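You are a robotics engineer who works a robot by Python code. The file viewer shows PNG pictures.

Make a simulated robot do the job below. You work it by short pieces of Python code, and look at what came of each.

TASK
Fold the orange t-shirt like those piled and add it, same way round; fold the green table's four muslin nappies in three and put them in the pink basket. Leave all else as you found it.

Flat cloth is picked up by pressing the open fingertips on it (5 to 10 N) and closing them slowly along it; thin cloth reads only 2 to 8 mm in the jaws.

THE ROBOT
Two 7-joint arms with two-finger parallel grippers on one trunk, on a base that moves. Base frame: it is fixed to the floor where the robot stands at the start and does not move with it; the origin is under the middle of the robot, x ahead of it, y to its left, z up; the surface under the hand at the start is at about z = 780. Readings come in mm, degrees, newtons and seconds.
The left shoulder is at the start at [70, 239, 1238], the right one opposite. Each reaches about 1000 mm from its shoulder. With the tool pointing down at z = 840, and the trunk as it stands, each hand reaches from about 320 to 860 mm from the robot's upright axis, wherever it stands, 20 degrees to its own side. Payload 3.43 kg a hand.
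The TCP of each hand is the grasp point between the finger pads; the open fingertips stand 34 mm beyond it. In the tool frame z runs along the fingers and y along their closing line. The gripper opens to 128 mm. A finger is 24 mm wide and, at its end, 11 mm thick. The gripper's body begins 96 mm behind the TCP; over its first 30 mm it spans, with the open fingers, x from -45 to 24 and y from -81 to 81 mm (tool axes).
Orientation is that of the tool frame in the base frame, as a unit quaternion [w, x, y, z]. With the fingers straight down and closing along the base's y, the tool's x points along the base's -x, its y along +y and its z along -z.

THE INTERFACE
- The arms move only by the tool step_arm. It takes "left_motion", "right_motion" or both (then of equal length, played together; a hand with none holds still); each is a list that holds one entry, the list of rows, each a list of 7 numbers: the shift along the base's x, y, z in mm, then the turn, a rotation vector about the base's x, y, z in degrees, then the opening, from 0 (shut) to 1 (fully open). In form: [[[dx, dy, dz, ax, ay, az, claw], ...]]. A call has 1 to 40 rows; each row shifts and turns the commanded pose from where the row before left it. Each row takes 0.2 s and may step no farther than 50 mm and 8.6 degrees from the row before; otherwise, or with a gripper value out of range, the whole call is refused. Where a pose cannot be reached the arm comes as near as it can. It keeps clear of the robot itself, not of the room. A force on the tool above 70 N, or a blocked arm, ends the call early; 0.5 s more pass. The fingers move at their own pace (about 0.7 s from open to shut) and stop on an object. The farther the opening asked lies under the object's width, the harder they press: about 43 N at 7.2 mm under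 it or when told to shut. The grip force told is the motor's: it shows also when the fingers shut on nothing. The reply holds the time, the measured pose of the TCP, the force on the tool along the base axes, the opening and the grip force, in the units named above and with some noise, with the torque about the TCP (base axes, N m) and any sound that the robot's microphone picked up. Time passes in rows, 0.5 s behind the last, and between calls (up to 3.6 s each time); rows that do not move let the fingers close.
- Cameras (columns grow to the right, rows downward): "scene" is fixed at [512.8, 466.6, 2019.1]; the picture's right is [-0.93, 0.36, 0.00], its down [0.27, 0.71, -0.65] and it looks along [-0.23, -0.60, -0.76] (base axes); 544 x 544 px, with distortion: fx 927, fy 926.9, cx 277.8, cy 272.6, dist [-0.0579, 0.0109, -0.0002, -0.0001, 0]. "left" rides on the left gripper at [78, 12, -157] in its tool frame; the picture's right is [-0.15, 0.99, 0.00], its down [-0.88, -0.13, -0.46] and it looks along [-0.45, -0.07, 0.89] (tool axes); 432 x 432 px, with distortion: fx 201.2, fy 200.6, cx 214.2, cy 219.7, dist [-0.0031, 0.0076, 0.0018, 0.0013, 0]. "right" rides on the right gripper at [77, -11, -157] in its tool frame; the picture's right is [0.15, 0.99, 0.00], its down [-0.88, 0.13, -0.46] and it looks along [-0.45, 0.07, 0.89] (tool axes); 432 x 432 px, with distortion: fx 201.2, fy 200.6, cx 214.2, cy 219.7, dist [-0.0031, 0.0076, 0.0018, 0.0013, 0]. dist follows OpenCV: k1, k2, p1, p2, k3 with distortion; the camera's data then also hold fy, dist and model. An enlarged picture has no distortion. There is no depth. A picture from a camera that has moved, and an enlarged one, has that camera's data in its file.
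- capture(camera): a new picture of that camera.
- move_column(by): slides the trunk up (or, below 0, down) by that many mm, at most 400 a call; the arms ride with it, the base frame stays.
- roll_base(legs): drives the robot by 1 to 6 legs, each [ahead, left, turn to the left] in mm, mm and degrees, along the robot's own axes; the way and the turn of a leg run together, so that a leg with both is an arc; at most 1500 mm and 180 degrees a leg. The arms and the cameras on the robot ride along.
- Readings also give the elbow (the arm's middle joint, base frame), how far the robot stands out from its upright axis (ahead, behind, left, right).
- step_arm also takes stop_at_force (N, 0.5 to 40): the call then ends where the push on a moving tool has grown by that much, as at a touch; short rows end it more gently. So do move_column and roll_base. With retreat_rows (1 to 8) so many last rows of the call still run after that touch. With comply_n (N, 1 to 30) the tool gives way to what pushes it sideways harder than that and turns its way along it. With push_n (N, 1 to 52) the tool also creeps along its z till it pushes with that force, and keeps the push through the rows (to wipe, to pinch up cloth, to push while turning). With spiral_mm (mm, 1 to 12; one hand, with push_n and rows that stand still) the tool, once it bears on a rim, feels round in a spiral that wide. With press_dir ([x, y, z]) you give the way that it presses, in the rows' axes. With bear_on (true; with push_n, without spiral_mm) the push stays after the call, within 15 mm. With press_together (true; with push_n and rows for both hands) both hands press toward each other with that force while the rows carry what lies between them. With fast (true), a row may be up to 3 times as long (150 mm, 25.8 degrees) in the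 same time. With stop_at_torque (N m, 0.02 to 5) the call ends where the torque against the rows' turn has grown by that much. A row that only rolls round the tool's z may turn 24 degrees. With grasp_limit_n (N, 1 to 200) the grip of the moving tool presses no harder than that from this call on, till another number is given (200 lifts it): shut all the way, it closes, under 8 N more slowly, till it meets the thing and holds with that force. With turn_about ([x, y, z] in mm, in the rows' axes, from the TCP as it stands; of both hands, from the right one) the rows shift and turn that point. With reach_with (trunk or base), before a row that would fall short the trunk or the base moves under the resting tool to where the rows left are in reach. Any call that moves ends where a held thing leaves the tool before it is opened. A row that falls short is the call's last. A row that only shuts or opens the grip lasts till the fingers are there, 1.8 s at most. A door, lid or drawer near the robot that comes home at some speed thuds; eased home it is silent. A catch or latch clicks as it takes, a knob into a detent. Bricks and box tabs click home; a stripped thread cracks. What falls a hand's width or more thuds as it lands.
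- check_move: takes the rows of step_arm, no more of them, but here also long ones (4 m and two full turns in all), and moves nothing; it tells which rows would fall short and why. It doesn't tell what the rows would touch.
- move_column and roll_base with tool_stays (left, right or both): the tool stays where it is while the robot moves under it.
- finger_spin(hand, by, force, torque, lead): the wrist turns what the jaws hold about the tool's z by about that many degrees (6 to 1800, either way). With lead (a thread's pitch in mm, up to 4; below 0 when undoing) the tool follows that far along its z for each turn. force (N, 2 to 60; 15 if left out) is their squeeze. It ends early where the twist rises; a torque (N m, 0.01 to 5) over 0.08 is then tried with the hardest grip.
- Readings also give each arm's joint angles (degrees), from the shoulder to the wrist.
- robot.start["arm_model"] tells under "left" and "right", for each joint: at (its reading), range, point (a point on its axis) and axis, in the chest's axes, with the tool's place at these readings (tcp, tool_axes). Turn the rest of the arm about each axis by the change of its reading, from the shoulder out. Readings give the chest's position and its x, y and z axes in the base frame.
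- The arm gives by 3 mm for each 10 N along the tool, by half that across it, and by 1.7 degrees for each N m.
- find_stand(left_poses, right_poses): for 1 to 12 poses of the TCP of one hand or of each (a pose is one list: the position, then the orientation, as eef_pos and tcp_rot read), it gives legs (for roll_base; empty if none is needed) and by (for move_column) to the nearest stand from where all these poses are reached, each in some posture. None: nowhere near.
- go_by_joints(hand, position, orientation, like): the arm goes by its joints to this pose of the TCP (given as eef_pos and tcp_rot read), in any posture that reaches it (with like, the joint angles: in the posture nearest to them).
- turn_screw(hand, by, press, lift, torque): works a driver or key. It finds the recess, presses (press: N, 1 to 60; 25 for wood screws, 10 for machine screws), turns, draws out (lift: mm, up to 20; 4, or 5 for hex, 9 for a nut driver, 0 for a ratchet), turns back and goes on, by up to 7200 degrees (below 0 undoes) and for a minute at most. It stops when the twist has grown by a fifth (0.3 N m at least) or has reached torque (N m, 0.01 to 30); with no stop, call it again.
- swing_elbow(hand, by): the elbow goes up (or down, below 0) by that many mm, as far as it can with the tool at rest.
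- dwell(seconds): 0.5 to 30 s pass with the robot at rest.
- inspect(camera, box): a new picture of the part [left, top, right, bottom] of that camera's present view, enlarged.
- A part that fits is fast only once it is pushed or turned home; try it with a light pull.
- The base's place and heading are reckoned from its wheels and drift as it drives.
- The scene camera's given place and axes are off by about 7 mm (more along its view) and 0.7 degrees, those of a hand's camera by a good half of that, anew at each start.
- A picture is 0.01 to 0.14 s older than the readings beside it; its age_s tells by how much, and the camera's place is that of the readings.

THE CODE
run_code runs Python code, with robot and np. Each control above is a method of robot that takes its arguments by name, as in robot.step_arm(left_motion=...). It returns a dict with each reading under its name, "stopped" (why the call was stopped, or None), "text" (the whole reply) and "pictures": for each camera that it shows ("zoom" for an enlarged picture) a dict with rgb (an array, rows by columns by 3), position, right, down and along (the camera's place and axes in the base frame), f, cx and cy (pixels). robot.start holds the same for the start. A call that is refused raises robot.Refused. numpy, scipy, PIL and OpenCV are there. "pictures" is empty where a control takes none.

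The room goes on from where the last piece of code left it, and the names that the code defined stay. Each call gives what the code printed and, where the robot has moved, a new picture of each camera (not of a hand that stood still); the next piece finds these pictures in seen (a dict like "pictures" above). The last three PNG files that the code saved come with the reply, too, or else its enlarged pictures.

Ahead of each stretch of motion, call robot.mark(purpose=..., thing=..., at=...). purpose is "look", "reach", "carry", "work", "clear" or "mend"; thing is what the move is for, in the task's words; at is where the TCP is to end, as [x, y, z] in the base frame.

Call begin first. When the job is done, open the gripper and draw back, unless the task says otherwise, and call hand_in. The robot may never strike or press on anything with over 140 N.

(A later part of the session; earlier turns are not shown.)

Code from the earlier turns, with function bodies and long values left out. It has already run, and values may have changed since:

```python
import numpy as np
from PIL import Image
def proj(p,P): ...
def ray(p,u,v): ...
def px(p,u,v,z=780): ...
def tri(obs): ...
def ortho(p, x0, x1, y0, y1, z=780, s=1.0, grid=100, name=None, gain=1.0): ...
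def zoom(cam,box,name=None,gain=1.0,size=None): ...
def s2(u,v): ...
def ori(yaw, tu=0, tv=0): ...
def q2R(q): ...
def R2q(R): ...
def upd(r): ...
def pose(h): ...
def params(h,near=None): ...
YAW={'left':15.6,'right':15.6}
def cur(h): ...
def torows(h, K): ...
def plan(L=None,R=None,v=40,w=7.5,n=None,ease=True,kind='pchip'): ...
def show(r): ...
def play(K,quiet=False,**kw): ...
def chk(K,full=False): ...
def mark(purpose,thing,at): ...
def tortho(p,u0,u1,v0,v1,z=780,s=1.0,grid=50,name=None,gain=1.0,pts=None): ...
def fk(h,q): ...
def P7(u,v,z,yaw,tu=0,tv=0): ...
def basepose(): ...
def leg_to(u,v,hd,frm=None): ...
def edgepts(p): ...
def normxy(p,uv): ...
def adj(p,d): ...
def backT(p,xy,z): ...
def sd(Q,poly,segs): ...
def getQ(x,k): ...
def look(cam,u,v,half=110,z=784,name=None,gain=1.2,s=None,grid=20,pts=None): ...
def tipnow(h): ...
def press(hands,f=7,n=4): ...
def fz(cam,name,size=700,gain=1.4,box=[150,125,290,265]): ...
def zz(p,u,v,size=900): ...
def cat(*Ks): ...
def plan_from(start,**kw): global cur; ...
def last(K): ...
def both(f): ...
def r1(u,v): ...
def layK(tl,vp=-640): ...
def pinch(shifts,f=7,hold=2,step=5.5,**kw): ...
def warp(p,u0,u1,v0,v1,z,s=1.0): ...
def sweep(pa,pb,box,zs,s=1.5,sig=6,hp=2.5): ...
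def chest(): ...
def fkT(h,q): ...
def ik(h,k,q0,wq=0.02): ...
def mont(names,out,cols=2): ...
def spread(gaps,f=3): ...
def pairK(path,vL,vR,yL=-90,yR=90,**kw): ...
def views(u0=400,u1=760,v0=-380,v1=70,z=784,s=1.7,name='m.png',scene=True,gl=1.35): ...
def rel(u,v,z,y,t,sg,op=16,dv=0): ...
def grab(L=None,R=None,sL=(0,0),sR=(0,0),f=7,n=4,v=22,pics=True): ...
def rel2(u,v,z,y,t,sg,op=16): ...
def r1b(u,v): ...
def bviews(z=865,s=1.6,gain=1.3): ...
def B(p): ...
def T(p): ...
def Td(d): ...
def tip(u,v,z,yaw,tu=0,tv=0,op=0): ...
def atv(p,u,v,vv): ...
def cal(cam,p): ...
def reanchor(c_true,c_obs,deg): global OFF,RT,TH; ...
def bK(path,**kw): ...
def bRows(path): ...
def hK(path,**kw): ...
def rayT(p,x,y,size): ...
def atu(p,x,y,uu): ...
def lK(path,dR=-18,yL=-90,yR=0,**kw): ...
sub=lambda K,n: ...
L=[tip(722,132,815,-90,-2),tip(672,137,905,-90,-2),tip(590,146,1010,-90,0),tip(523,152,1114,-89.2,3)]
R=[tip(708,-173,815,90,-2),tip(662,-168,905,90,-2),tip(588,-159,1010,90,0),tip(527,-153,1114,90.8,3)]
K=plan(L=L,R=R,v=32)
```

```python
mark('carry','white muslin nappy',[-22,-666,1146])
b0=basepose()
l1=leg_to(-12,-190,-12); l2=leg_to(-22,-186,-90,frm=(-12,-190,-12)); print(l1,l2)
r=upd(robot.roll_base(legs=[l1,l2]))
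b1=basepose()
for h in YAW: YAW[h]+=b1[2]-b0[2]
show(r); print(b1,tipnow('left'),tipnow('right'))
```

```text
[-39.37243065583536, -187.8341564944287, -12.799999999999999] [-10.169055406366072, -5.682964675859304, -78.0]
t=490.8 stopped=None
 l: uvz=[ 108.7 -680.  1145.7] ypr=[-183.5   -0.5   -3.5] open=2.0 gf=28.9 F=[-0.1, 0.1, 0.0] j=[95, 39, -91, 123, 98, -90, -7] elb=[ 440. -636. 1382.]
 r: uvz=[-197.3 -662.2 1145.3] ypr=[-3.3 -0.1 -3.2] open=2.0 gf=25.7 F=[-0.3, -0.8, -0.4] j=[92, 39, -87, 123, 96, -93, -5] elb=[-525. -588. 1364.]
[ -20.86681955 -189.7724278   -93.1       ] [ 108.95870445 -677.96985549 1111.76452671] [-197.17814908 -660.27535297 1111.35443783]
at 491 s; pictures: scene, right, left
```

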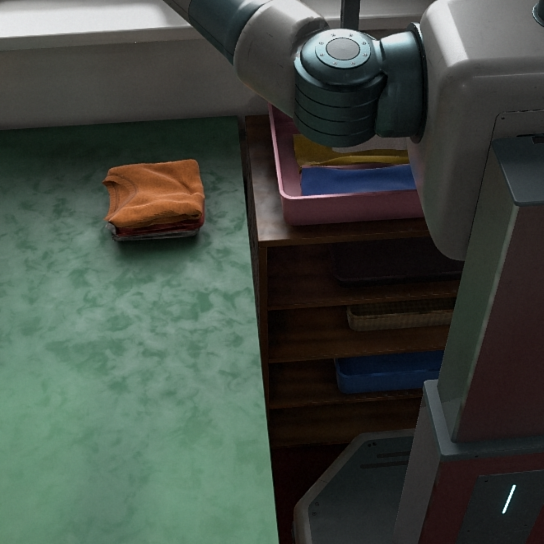

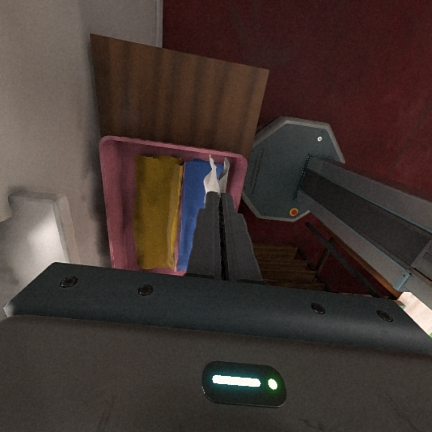

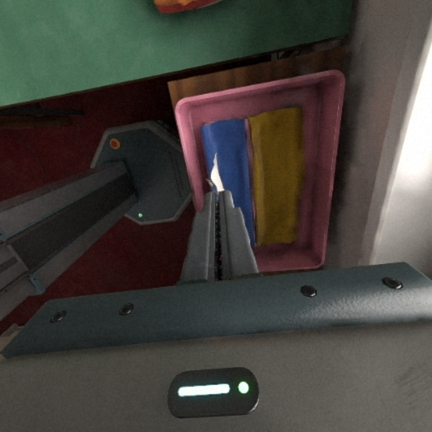

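```python
bviews(865); Image.open('m.png').save('m1.png')
bviews(795); Image.open('m.png').save('m2.png'); import os; os.remove('m.png')
```

```text
at 492 s; pictures: m1.png, m2.png
```

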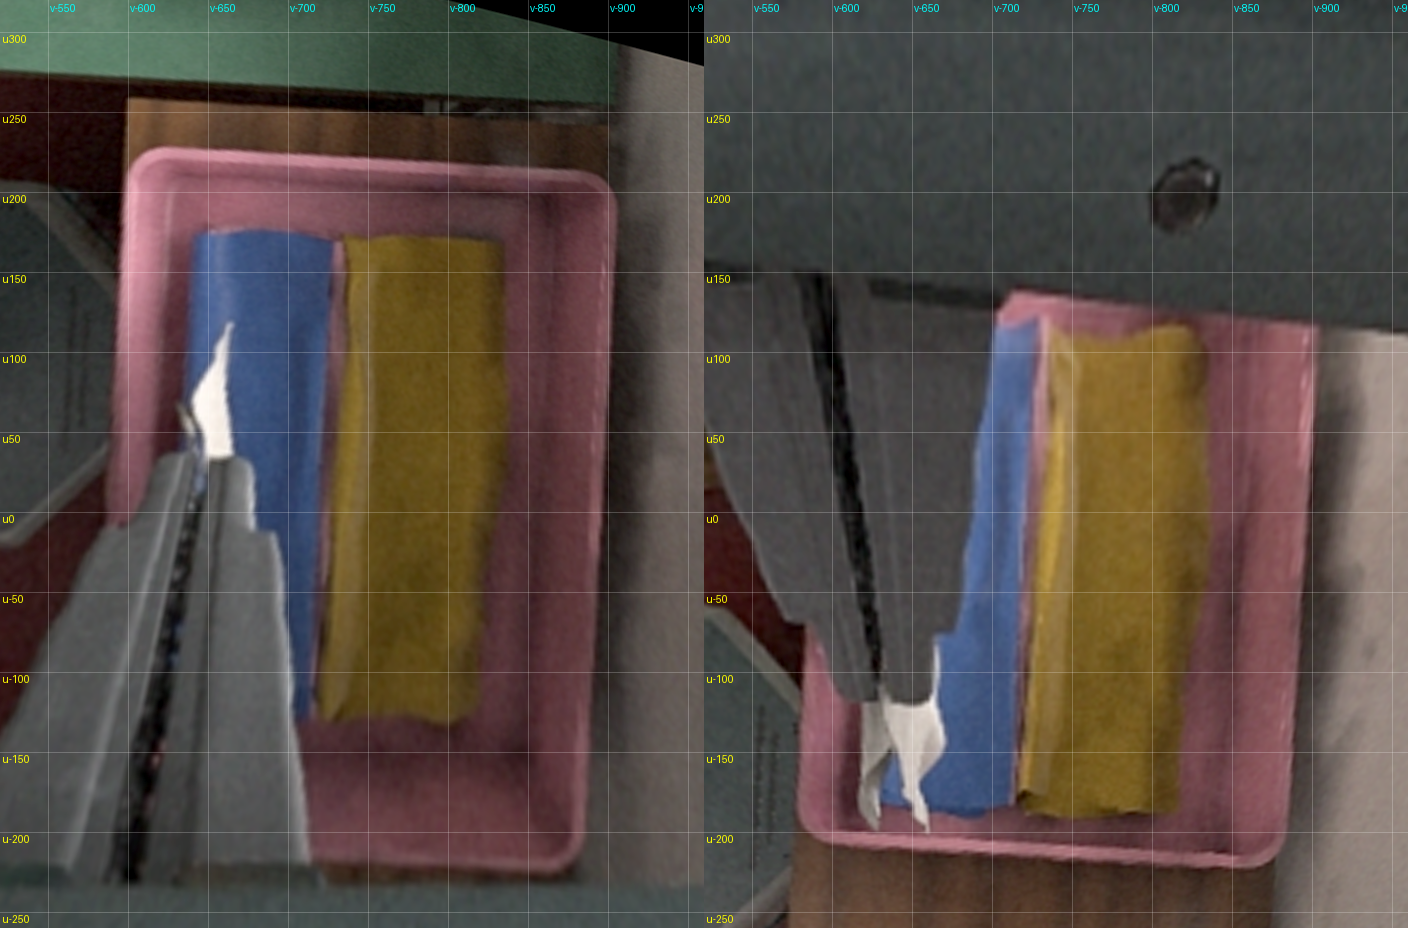

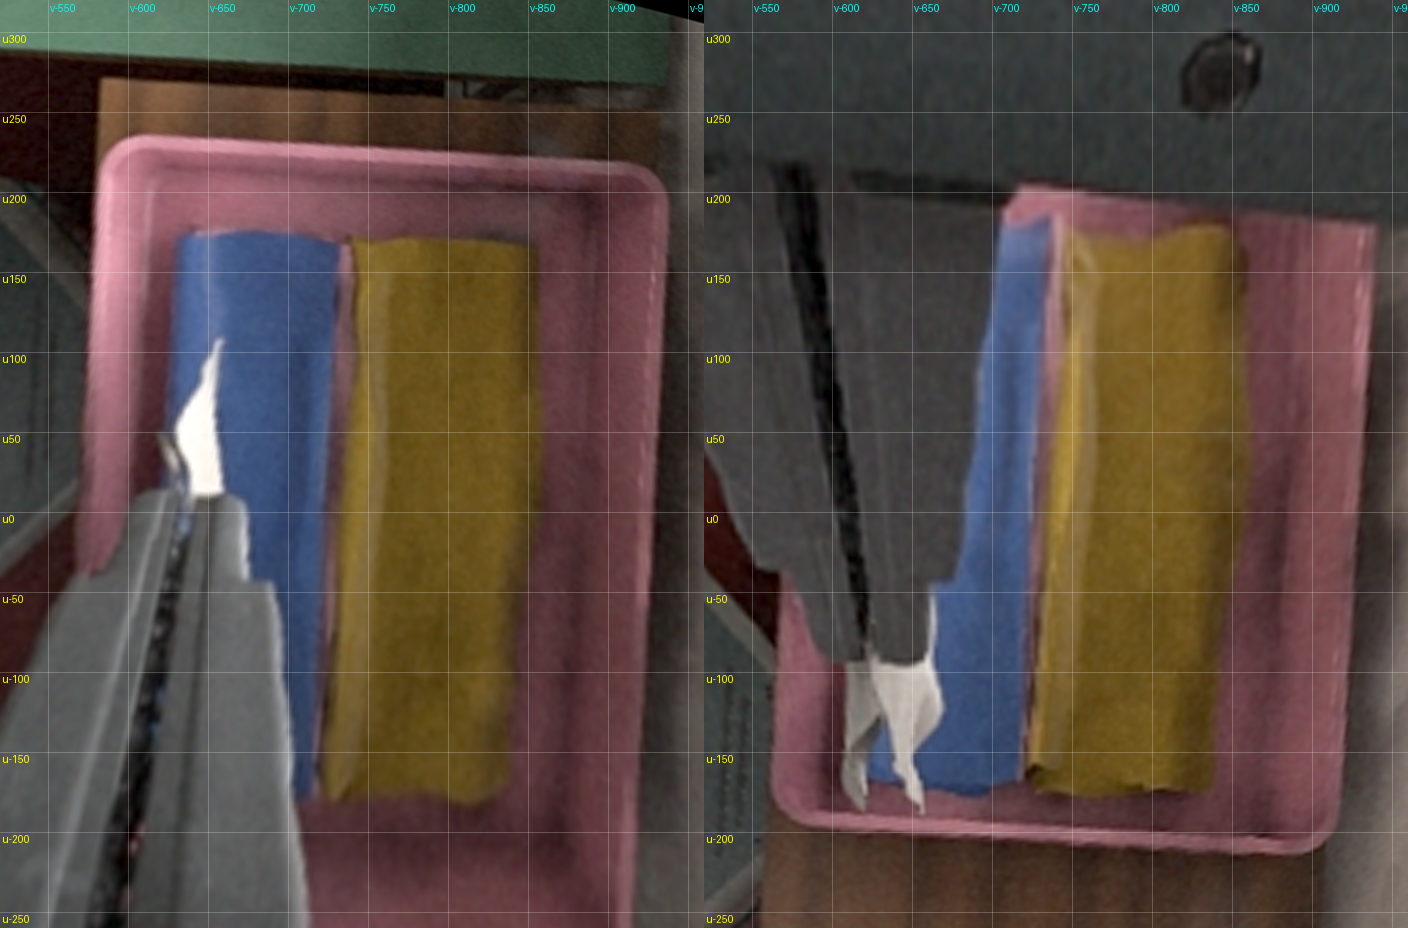

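```python
b0=basepose()
reanchor((35.5,-739),(2.7,-741.5),-3.1)
b1=basepose()
for h in YAW: YAW[h]+=b1[2]-b0[2]
print(b1,tipnow('left'),tipnow('right'),cur('left'),cur('right'))
bviews(865); Image.open('m.png').save('m1.png'); os.remove('m.png')
pL=cal('left',zoom('left',[170,80,350,260])); pR=cal('right',zoom('right',[90,130,270,310]))
tortho(pL,-200,270,-910,-580,z=797,s=2,name='a.png',gain=1.6,grid=25); tortho(pR,-200,270,-910,-580,z=797,s=2,name='b.png',gain=1.6,grid=25); mont(['a.png','b.png'],'m2.png')
```

```text
[ -17.86910572 -189.35425275  -90.        ] [ 138.16757813 -669.81647643 1111.76452671] [-168.47819395 -668.70338445 1111.35443783] [ 138.00589988 -671.90394204 1145.7        -180.38960996   -0.27262783   -3.51996144    0.        ] [-168.45508961 -670.62647453 1145.3          -0.1631386     0.03895553   -3.24246438    0.        ]
at 492 s; pictures: m1.png, m2.png
```

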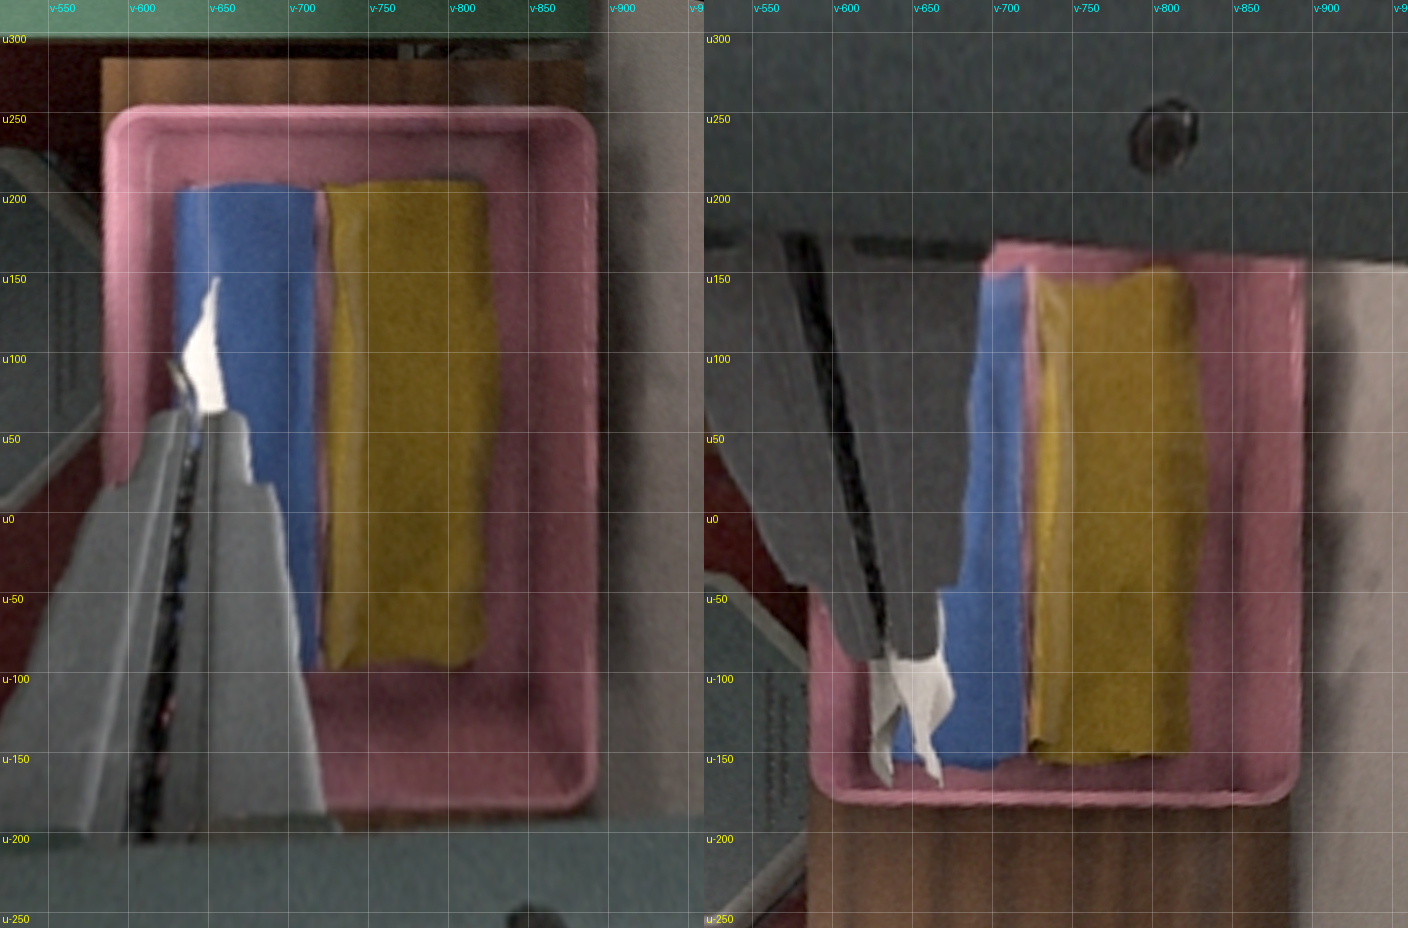

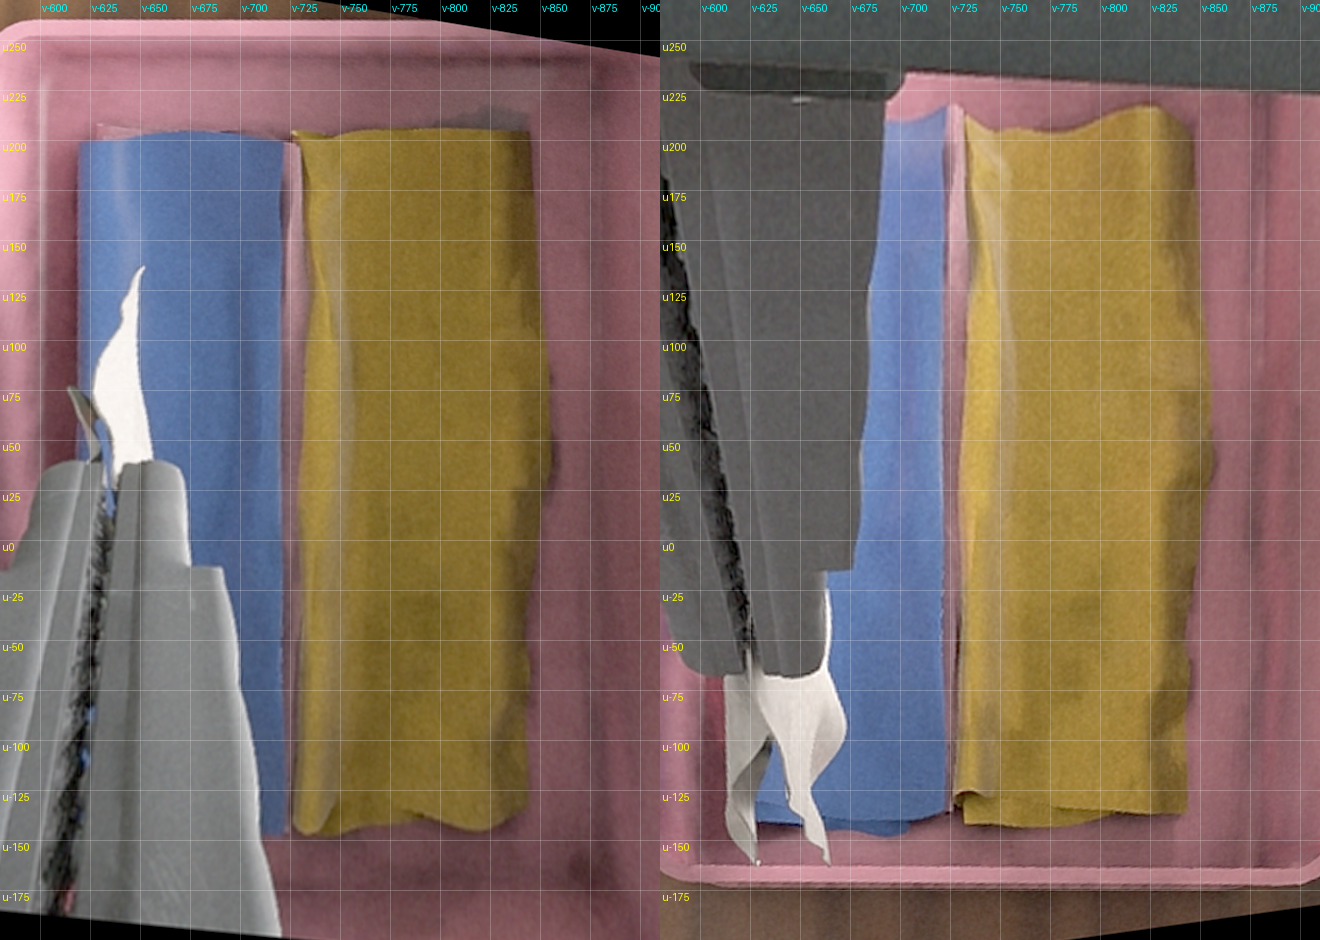

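```python
uL_,uR_=185.5,-122.5
def bK2(path,**kw): return plan(L=[tip(uL_,v,z-d,-180,0,t,0) for v,z,t,d in path],R=[tip(uR_,v,z+d,0,0,t,0) for v,z,t,d in path],**kw)
path=[(-708,1062,2,4),(-730,1019,8,6),(-768,996,14,6),(-810,960,24,4),(-840,924,32,2)]
mark('work','white muslin nappy',[31,-822,953])
Ka=plan(L=[tip(uL_-6,-690,1095,-180,0,-1,0)]+[tip(uL_,v,z-d,-180,0,t,0) for v,z,t,d in path],R=[tip(uR_-6,-690,1097,0,0,-1,0)]+[tip(uR_,v,z+d,0,0,t,0) for v,z,t,d in path],v=18)
path2=[(-855,893,36,0),(-830,872,35,0),(-800,850,32,0),(-772,828,28,0),(-757,818,25,0)]
Kb=plan_from(last(Ka),L=[tip(uL_,v,z,-180,0,t,0) for v,z,t,d in path2],R=[tip(uR_,v,z,0,0,t,0) for v,z,t,d in path2],v=18)
rr=chk(cat(Ka,Kb))
if 'every row' in rr['text']:
    r=play(Ka); print(tipnow('left'),tipnow('right'))
    fz('left','a.png',900,1.7,box=[110,110,310,310]); fz('right','b.png',900,1.3,box=[130,110,330,310]); mont(['a.png','b.png'],'m1.png')
    bviews(803); Image.open('m.png').save('m2.png'); os.remove('m.png')
```

```text
check 29 rows: every row is in reach
t=496.5 stopped=None
 l: uvz=[ 185.3 -821.6  950.8] ypr=[-179.9    0.    32. ] open=2.0 gf=28.7 F=[-0.8, 0.0, 2.3] j=[73, 43, -100, 114, 36, -70, -5] elb=[ 489. -578. 1248.]
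 r: uvz=[-122.4 -821.8  954.8] ypr=[ 0.1 -0.2 32. ] open=2.0 gf=42.8 F=[-3.1, -0.5, 1.2] j=[74, 30, -101, 111, 37, -76, 2] elb=[-446. -630. 1240.]
 ! left joints allow a turn about the tool's z of: [200.0, -260.0]
 ! right joints allow a turn about the tool's z of: [250.0, -210.0]
[ 185.32152648 -839.60197075  921.95542216] [-122.31313479 -839.83375848  925.97910003]
at 496 s; pictures: scene, right, left, m1.png, m2.png
```

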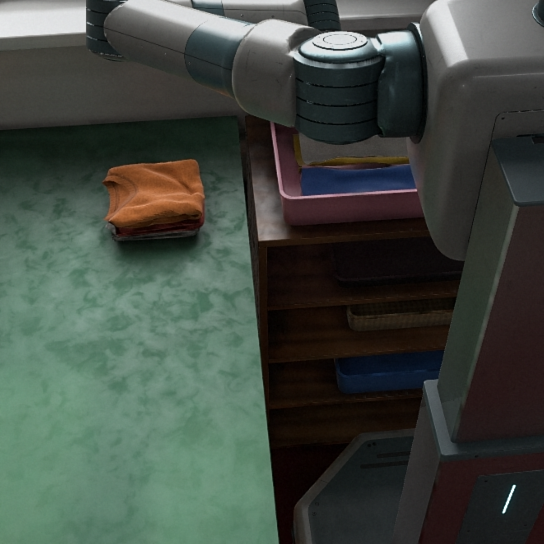

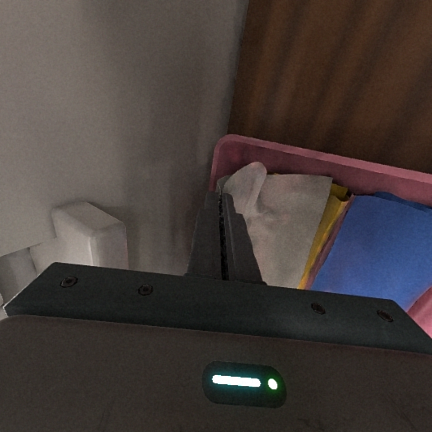

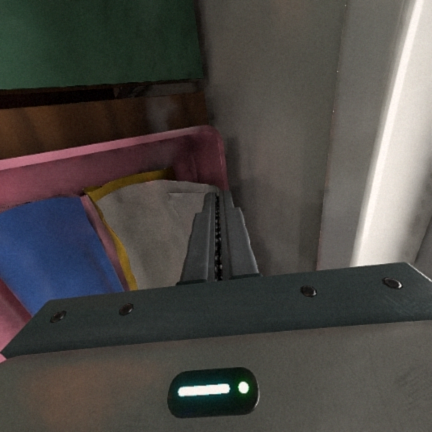

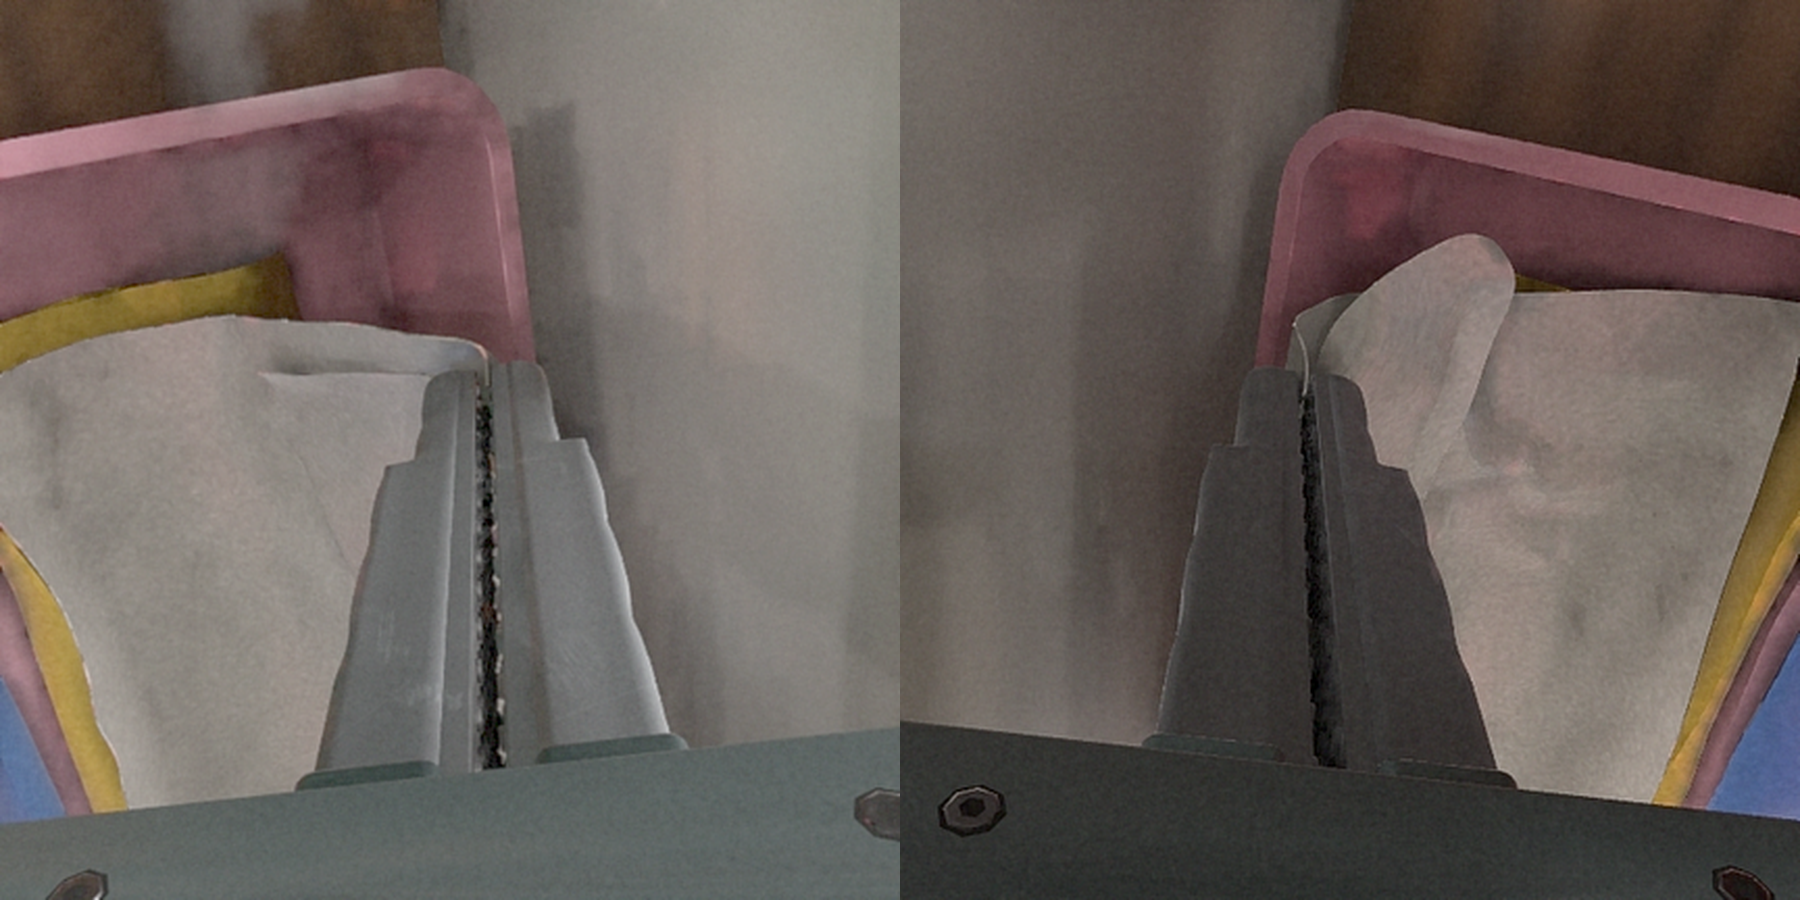

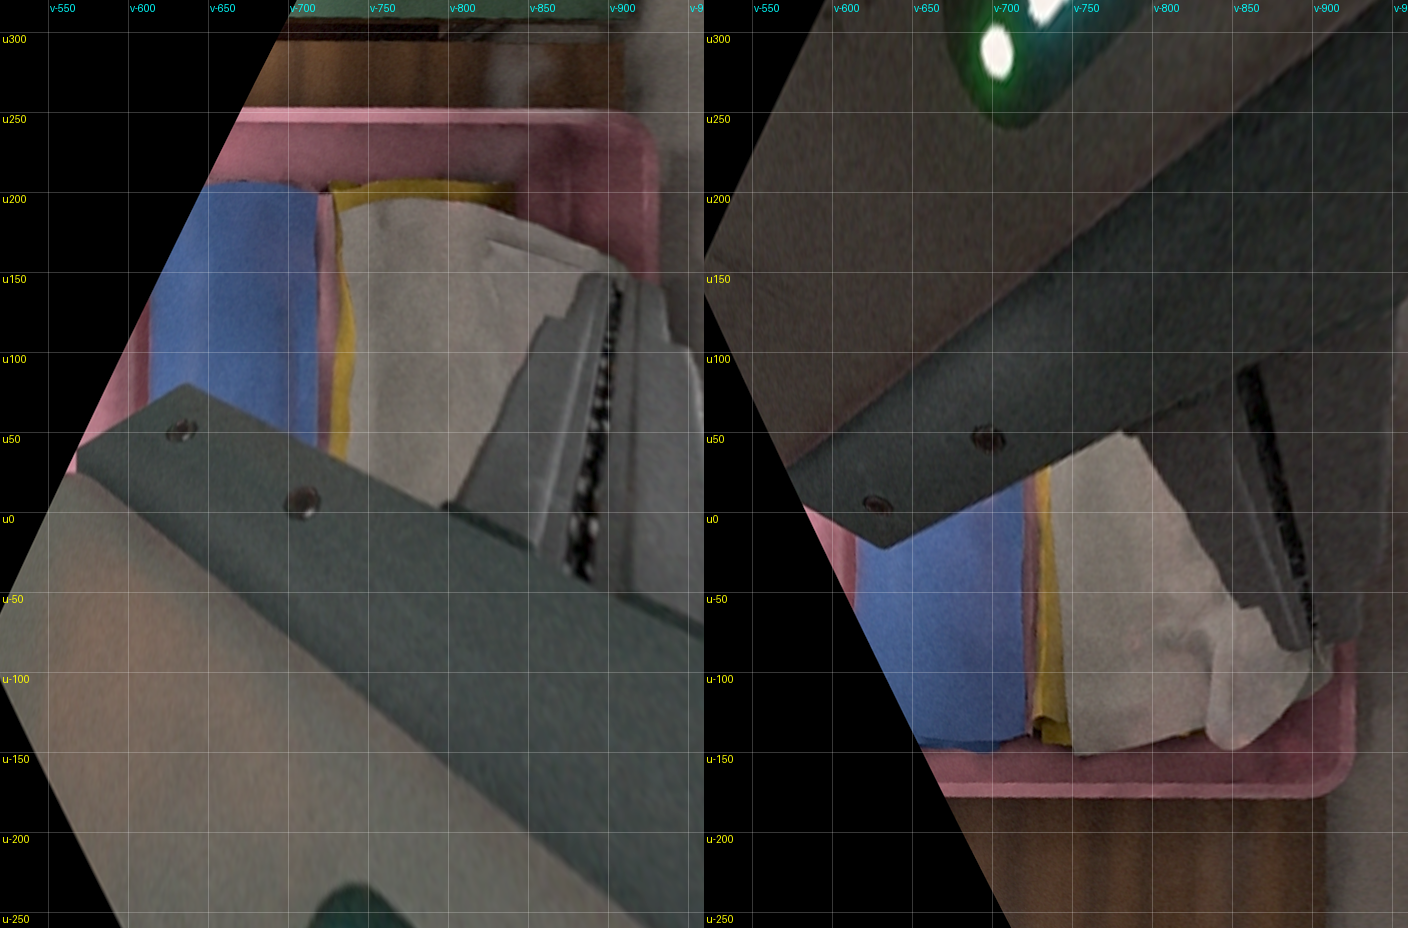

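```python
pl=cal('left',zoom('left',[140,150,240,250],'a.png',1.7,900)); pr=cal('right',zoom('right',[200,145,300,245],'b.png',1.6,900))
for n in ('a.png','b.png'):
    I=np.array(Image.open(n)).astype(float); I=np.clip((I-70)*2.2,0,255).astype(np.uint8); Image.fromarray(I).save(n)
mont(['a.png','b.png'],'m1.png')
print(T(pl['position']),T(pr['position']))
zoom('scene',[265,110,415,230],'m2.png',1.5,1100)
```

```text
[ 260.49240306 -748.36418726 1087.76766416] [-198.72921541 -750.9346939  1093.45396048]
at 496 s; pictures: m1.png, m2.png
```

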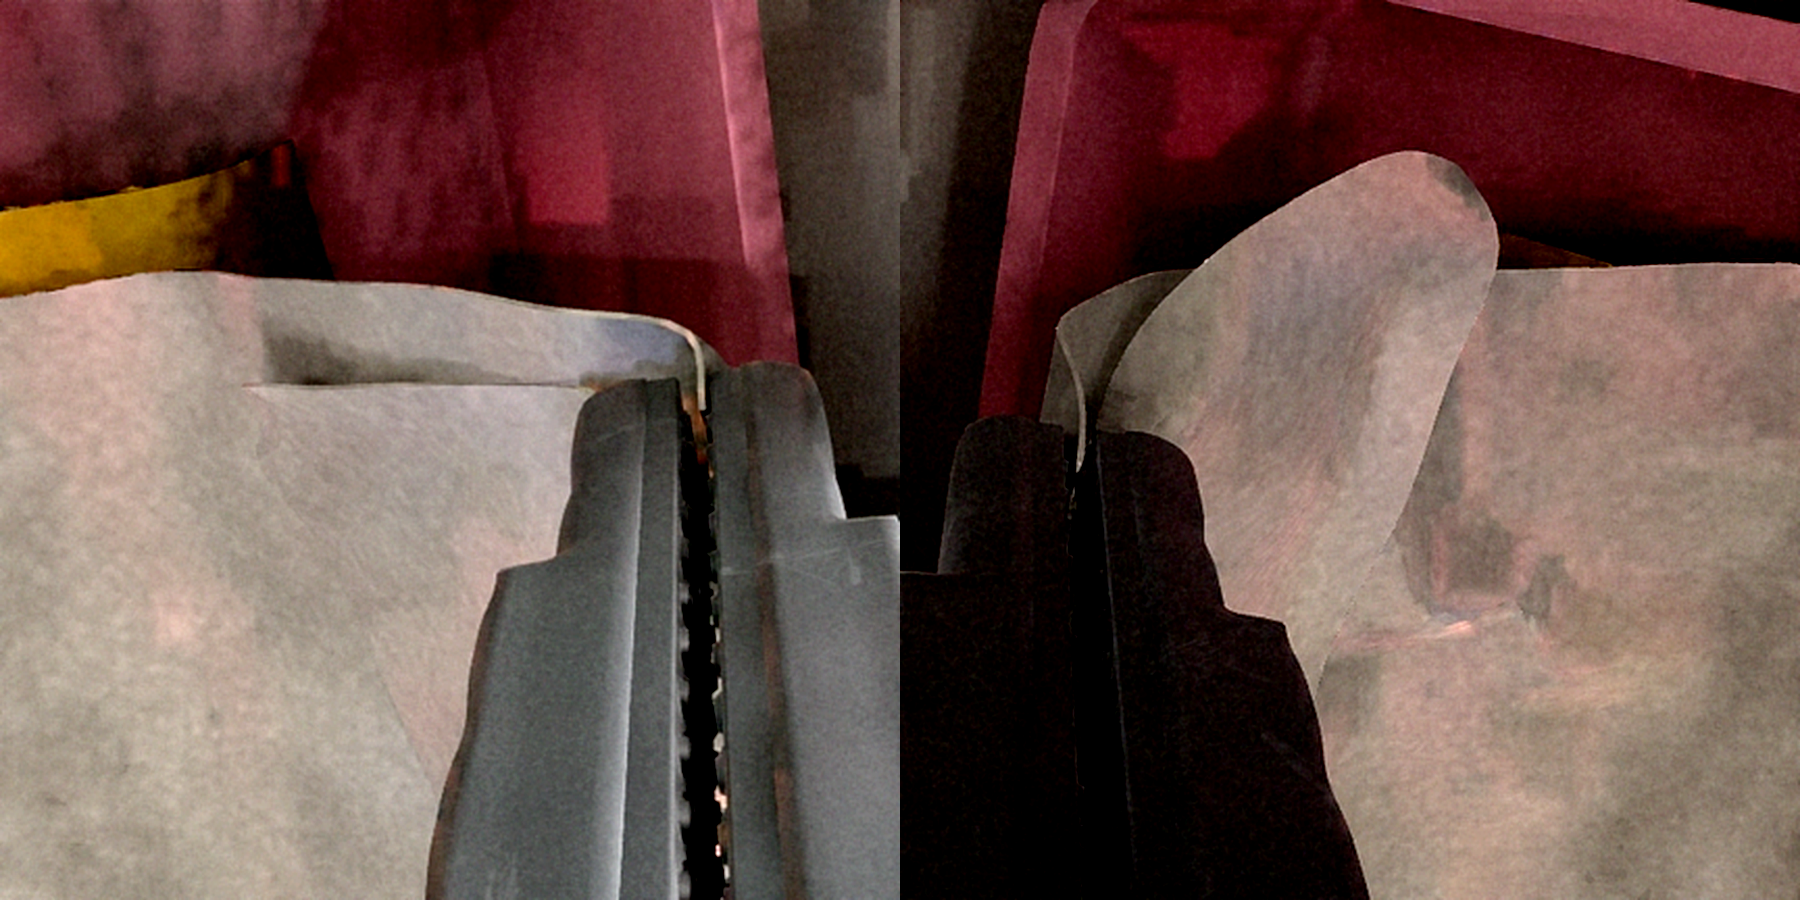

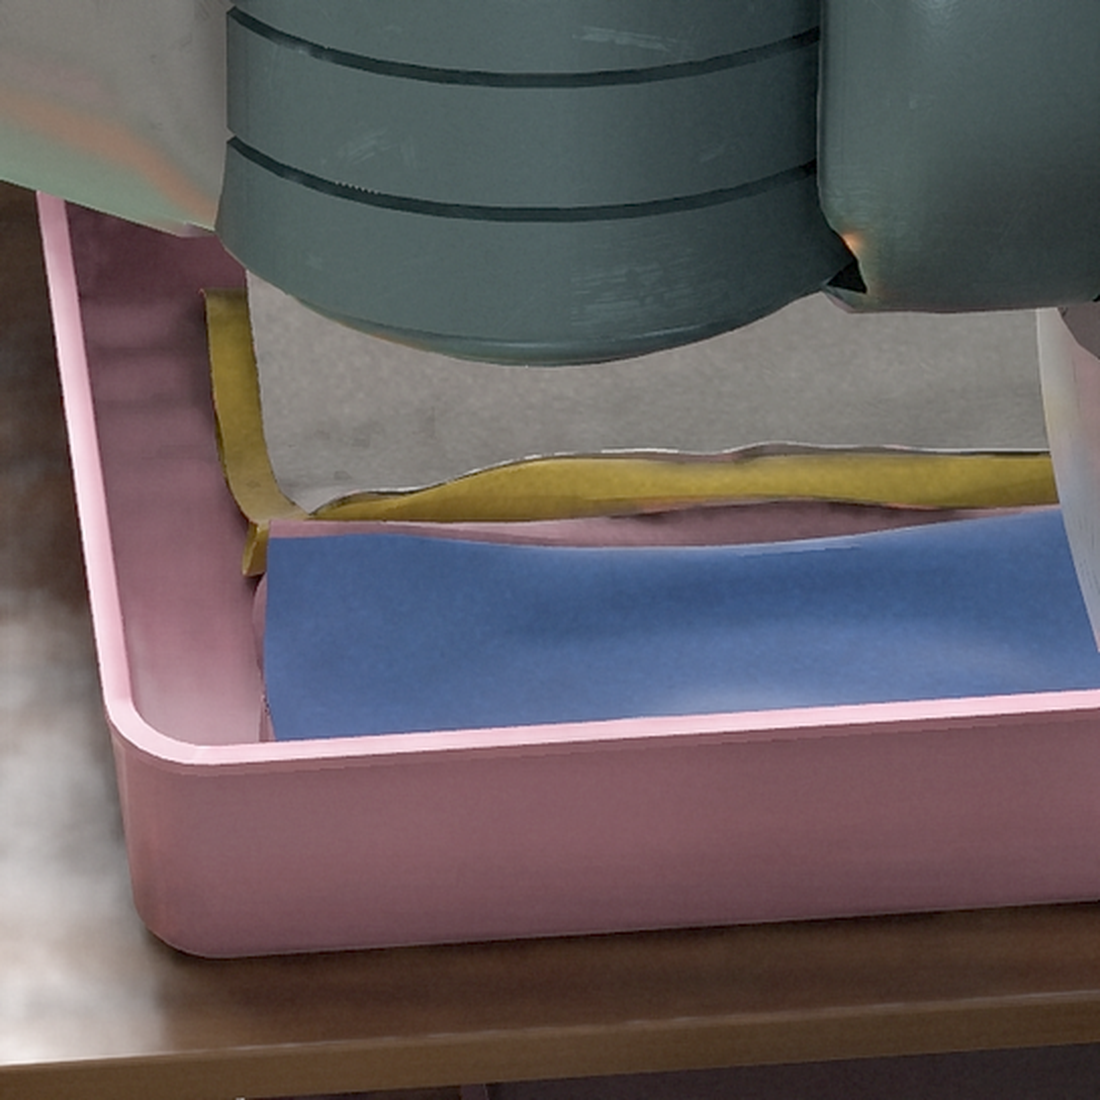

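```python
uL_,uR_=184,-122.5
mark('work','white muslin nappy',[31,-834,919])
K=plan(L=[tip(uL_,-860,916,-180,0,36),tip(uL_,-860,902,-180,0,37),tip(uL_,-850,889,-180,0,37)],
       R=[tip(uR_,-850,917,0,0,36),tip(uR_,-854,903,0,0,37),tip(uR_,-853,891,0,0,37)],v=10)
r=play(K); print(tipnow('left'),tipnow('right'))
def ends():
    pl=cal('left',zoom('left',[90,130,250,290],'a.png',1.7,900)); pr=cal('right',zoom('right',[190,130,350,290],'b.png',1.6,900))
    for n in ('a.png','b.png'):
        I=np.array(Image.open(n)).astype(float); I=np.clip((I-50)*1.7,0,255).astype(np.uint8); Image.fromarray(I).save(n)
    mont(['a.png','b.png'],'m1.png')
    tortho(pl,60,240,-900,-690,z=803,s=4,name='a.png',gain=1.6,grid=20); tortho(pr,-190,-10,-900,-690,z=803,s=4,name='b.png',gain=1.6,grid=20); mont(['a.png','b.png'],'m2.png')
    print(T(pl['position']),T(pr['position'])); return pl,pr
pl,pr=ends()
```

```text
t=498.1 stopped=None
 l: uvz=[ 183.3 -829.2  916.6] ypr=[-179.9    0.1   37.2] open=2.0 gf=28.2 F=[-1.2, -0.6, 3.1] j=[69, 42, -102, 112, 25, -67, 0] elb=[ 482. -573. 1221.]
 r: uvz=[-122.6 -832.2  917.8] ypr=[-0.2  0.  37.1] open=2.0 gf=42.8 F=[-3.4, -1.0, 1.6] j=[70, 29, -104, 108, 27, -74, 6] elb=[-439. -624. 1213.]
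 ! left joints allow a turn about the tool's z of: [210.0, -260.0]
 ! right joints allow a turn about the tool's z of: [250.0, -210.0]
[ 183.2264833  -849.76410456  889.52327479] [-122.57556522 -852.7306639   890.67469132]
[ 258.39645161 -743.67266095 1046.27387948] [-198.46143098 -749.1701494  1049.77539577]
at 498 s; pictures: scene, right, left, m1.png, m2.png
```

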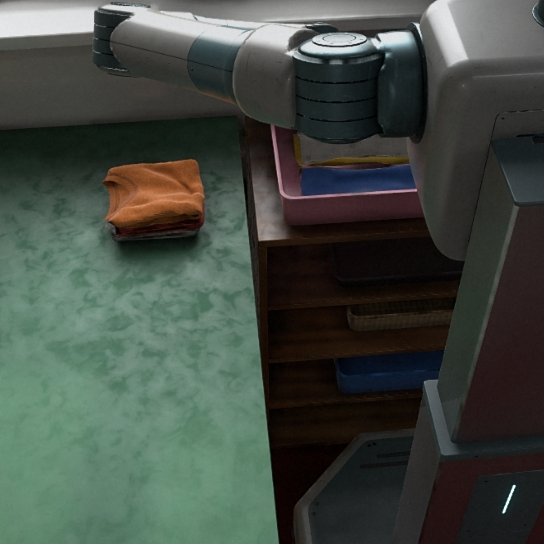

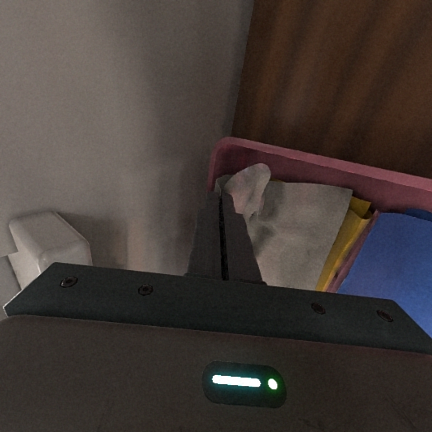

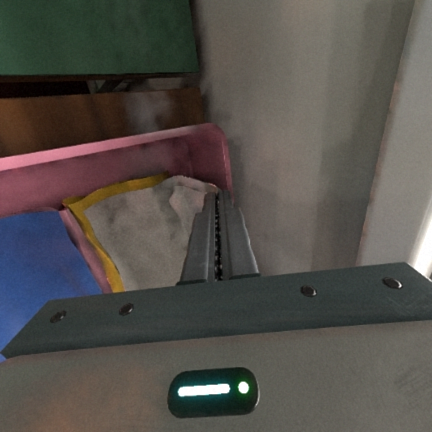

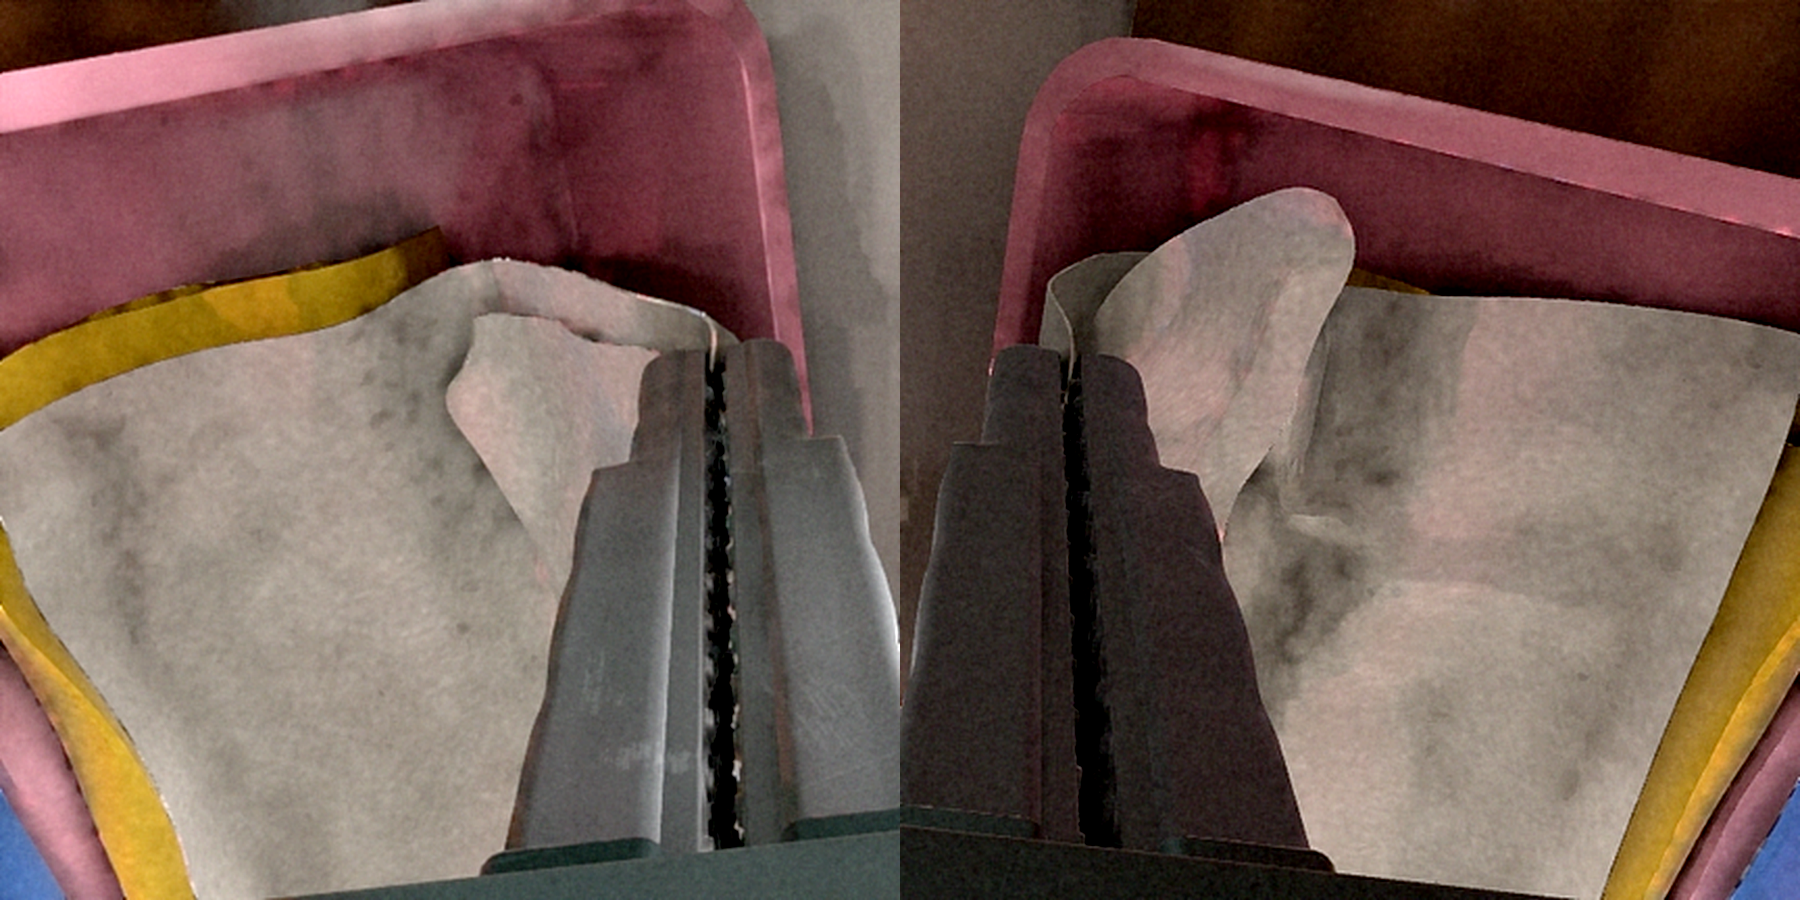

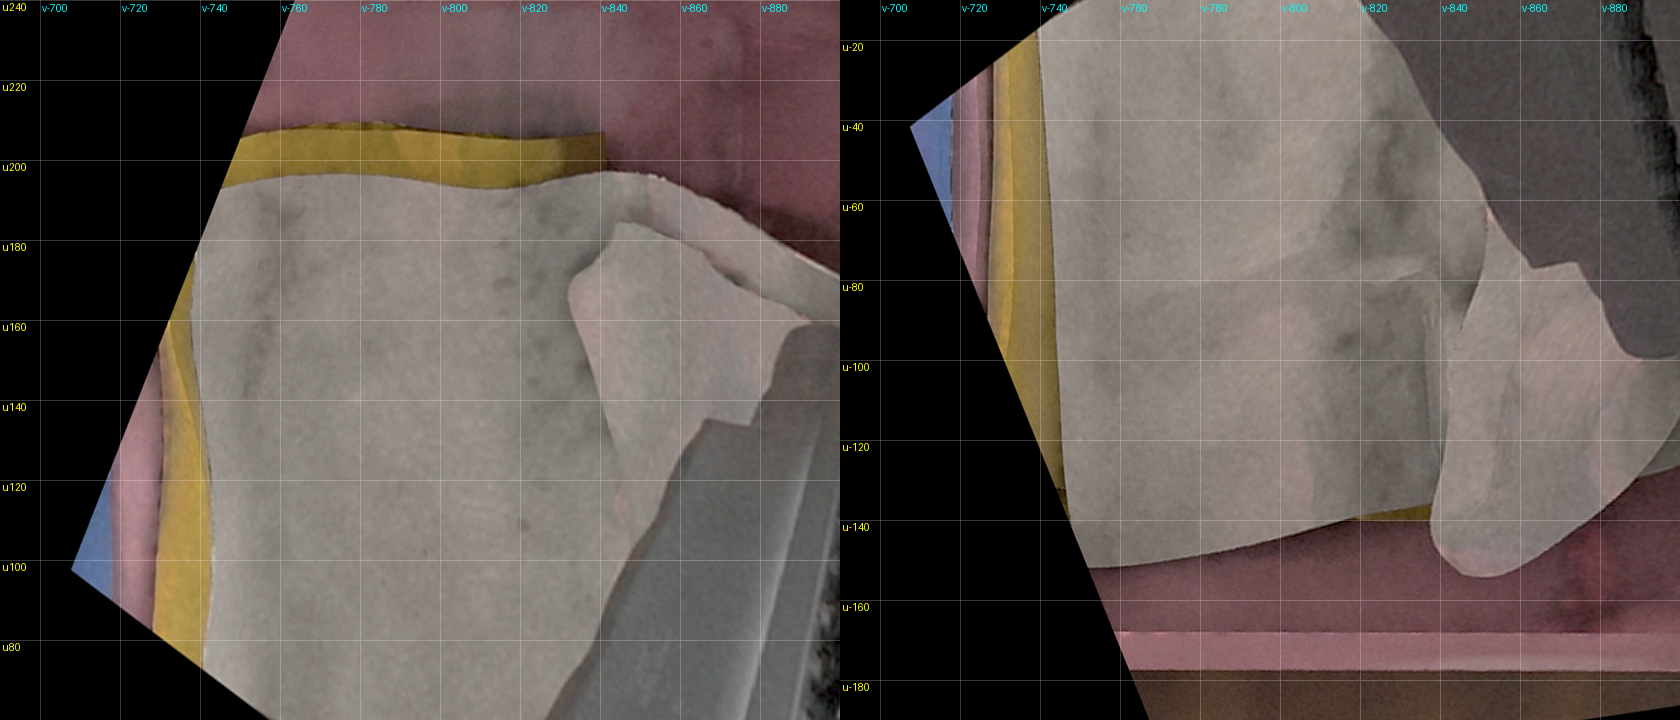

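```python
mark('work','white muslin nappy',[31,-733,852])
L=[tip(183.5,v,z,-180,0,t) for v,z,t in ((-841,877,37),(-815,868,37),(-789,855,35),(-765,839,32),(-744,823,29))]
R=[tip(-123.5,v,z,0,0,t) for v,z,t in ((-846,875,37),(-820,866,37),(-795,854,35),(-773,839,32),(-753,824,29))]
K=plan(L=L,R=R,v=13); chk(K)
r=play(K); print(tipnow('left'),tipnow('right'))
def ends(bl=[130,130,310,310],br=[130,130,310,310]):
    pl=cal('left',zoom('left',bl,'a.png',1.7,900)); pr=cal('right',zoom('right',br,'b.png',1.6,900))
    for n in ('a.png','b.png'):
        I=np.array(Image.open(n)).astype(float); I=np.clip((I-40)*1.45,0,255).astype(np.uint8); Image.fromarray(I).save(n)
    mont(['a.png','b.png'],'m1.png')
    tortho(pl,60,240,-900,-690,z=803,s=4,name='a.png',gain=1.6,grid=20); tortho(pr,-190,-10,-900,-690,z=803,s=4,name='b.png',gain=1.6,grid=20); mont(['a.png','b.png'],'m2.png')
    print(T(pl['position']),T(pr['position'])); return pl,pr
pl,pr=ends([160,120,340,300],[100,120,280,300])
```

```text
check 11 rows: every row is in reach
t=500.8 stopped=None
 l: uvz=[ 183.1 -727.9  852.3] ypr=[-180.     0.    28.9] open=2.0 gf=28.6 F=[-0.5, -0.2, 2.0] j=[62, 43, -105, 118, 23, -71, 4] elb=[ 491. -548. 1185.]
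 r: uvz=[-123.3 -736.4  854.1] ypr=[-0.   0.1 28.8] open=2.0 gf=42.9 F=[-3.0, -1.2, 1.6] j=[64, 30, -106, 114, 26, -78, 9] elb=[-443. -602. 1171.]
 ! left joints allow a turn about the tool's z of: [210.0, -260.0]
 ! right joints allow a turn about the tool's z of: [250.0, -220.0]
[ 183.05981967 -744.36198576  822.54830574] [-123.32956792 -752.76889446  824.31688828]
[ 258.00425482 -661.97443909  993.16987231] [-198.62876499 -673.07384476  996.97087392]
at 501 s; pictures: scene, right, left, m1.png, m2.png
```

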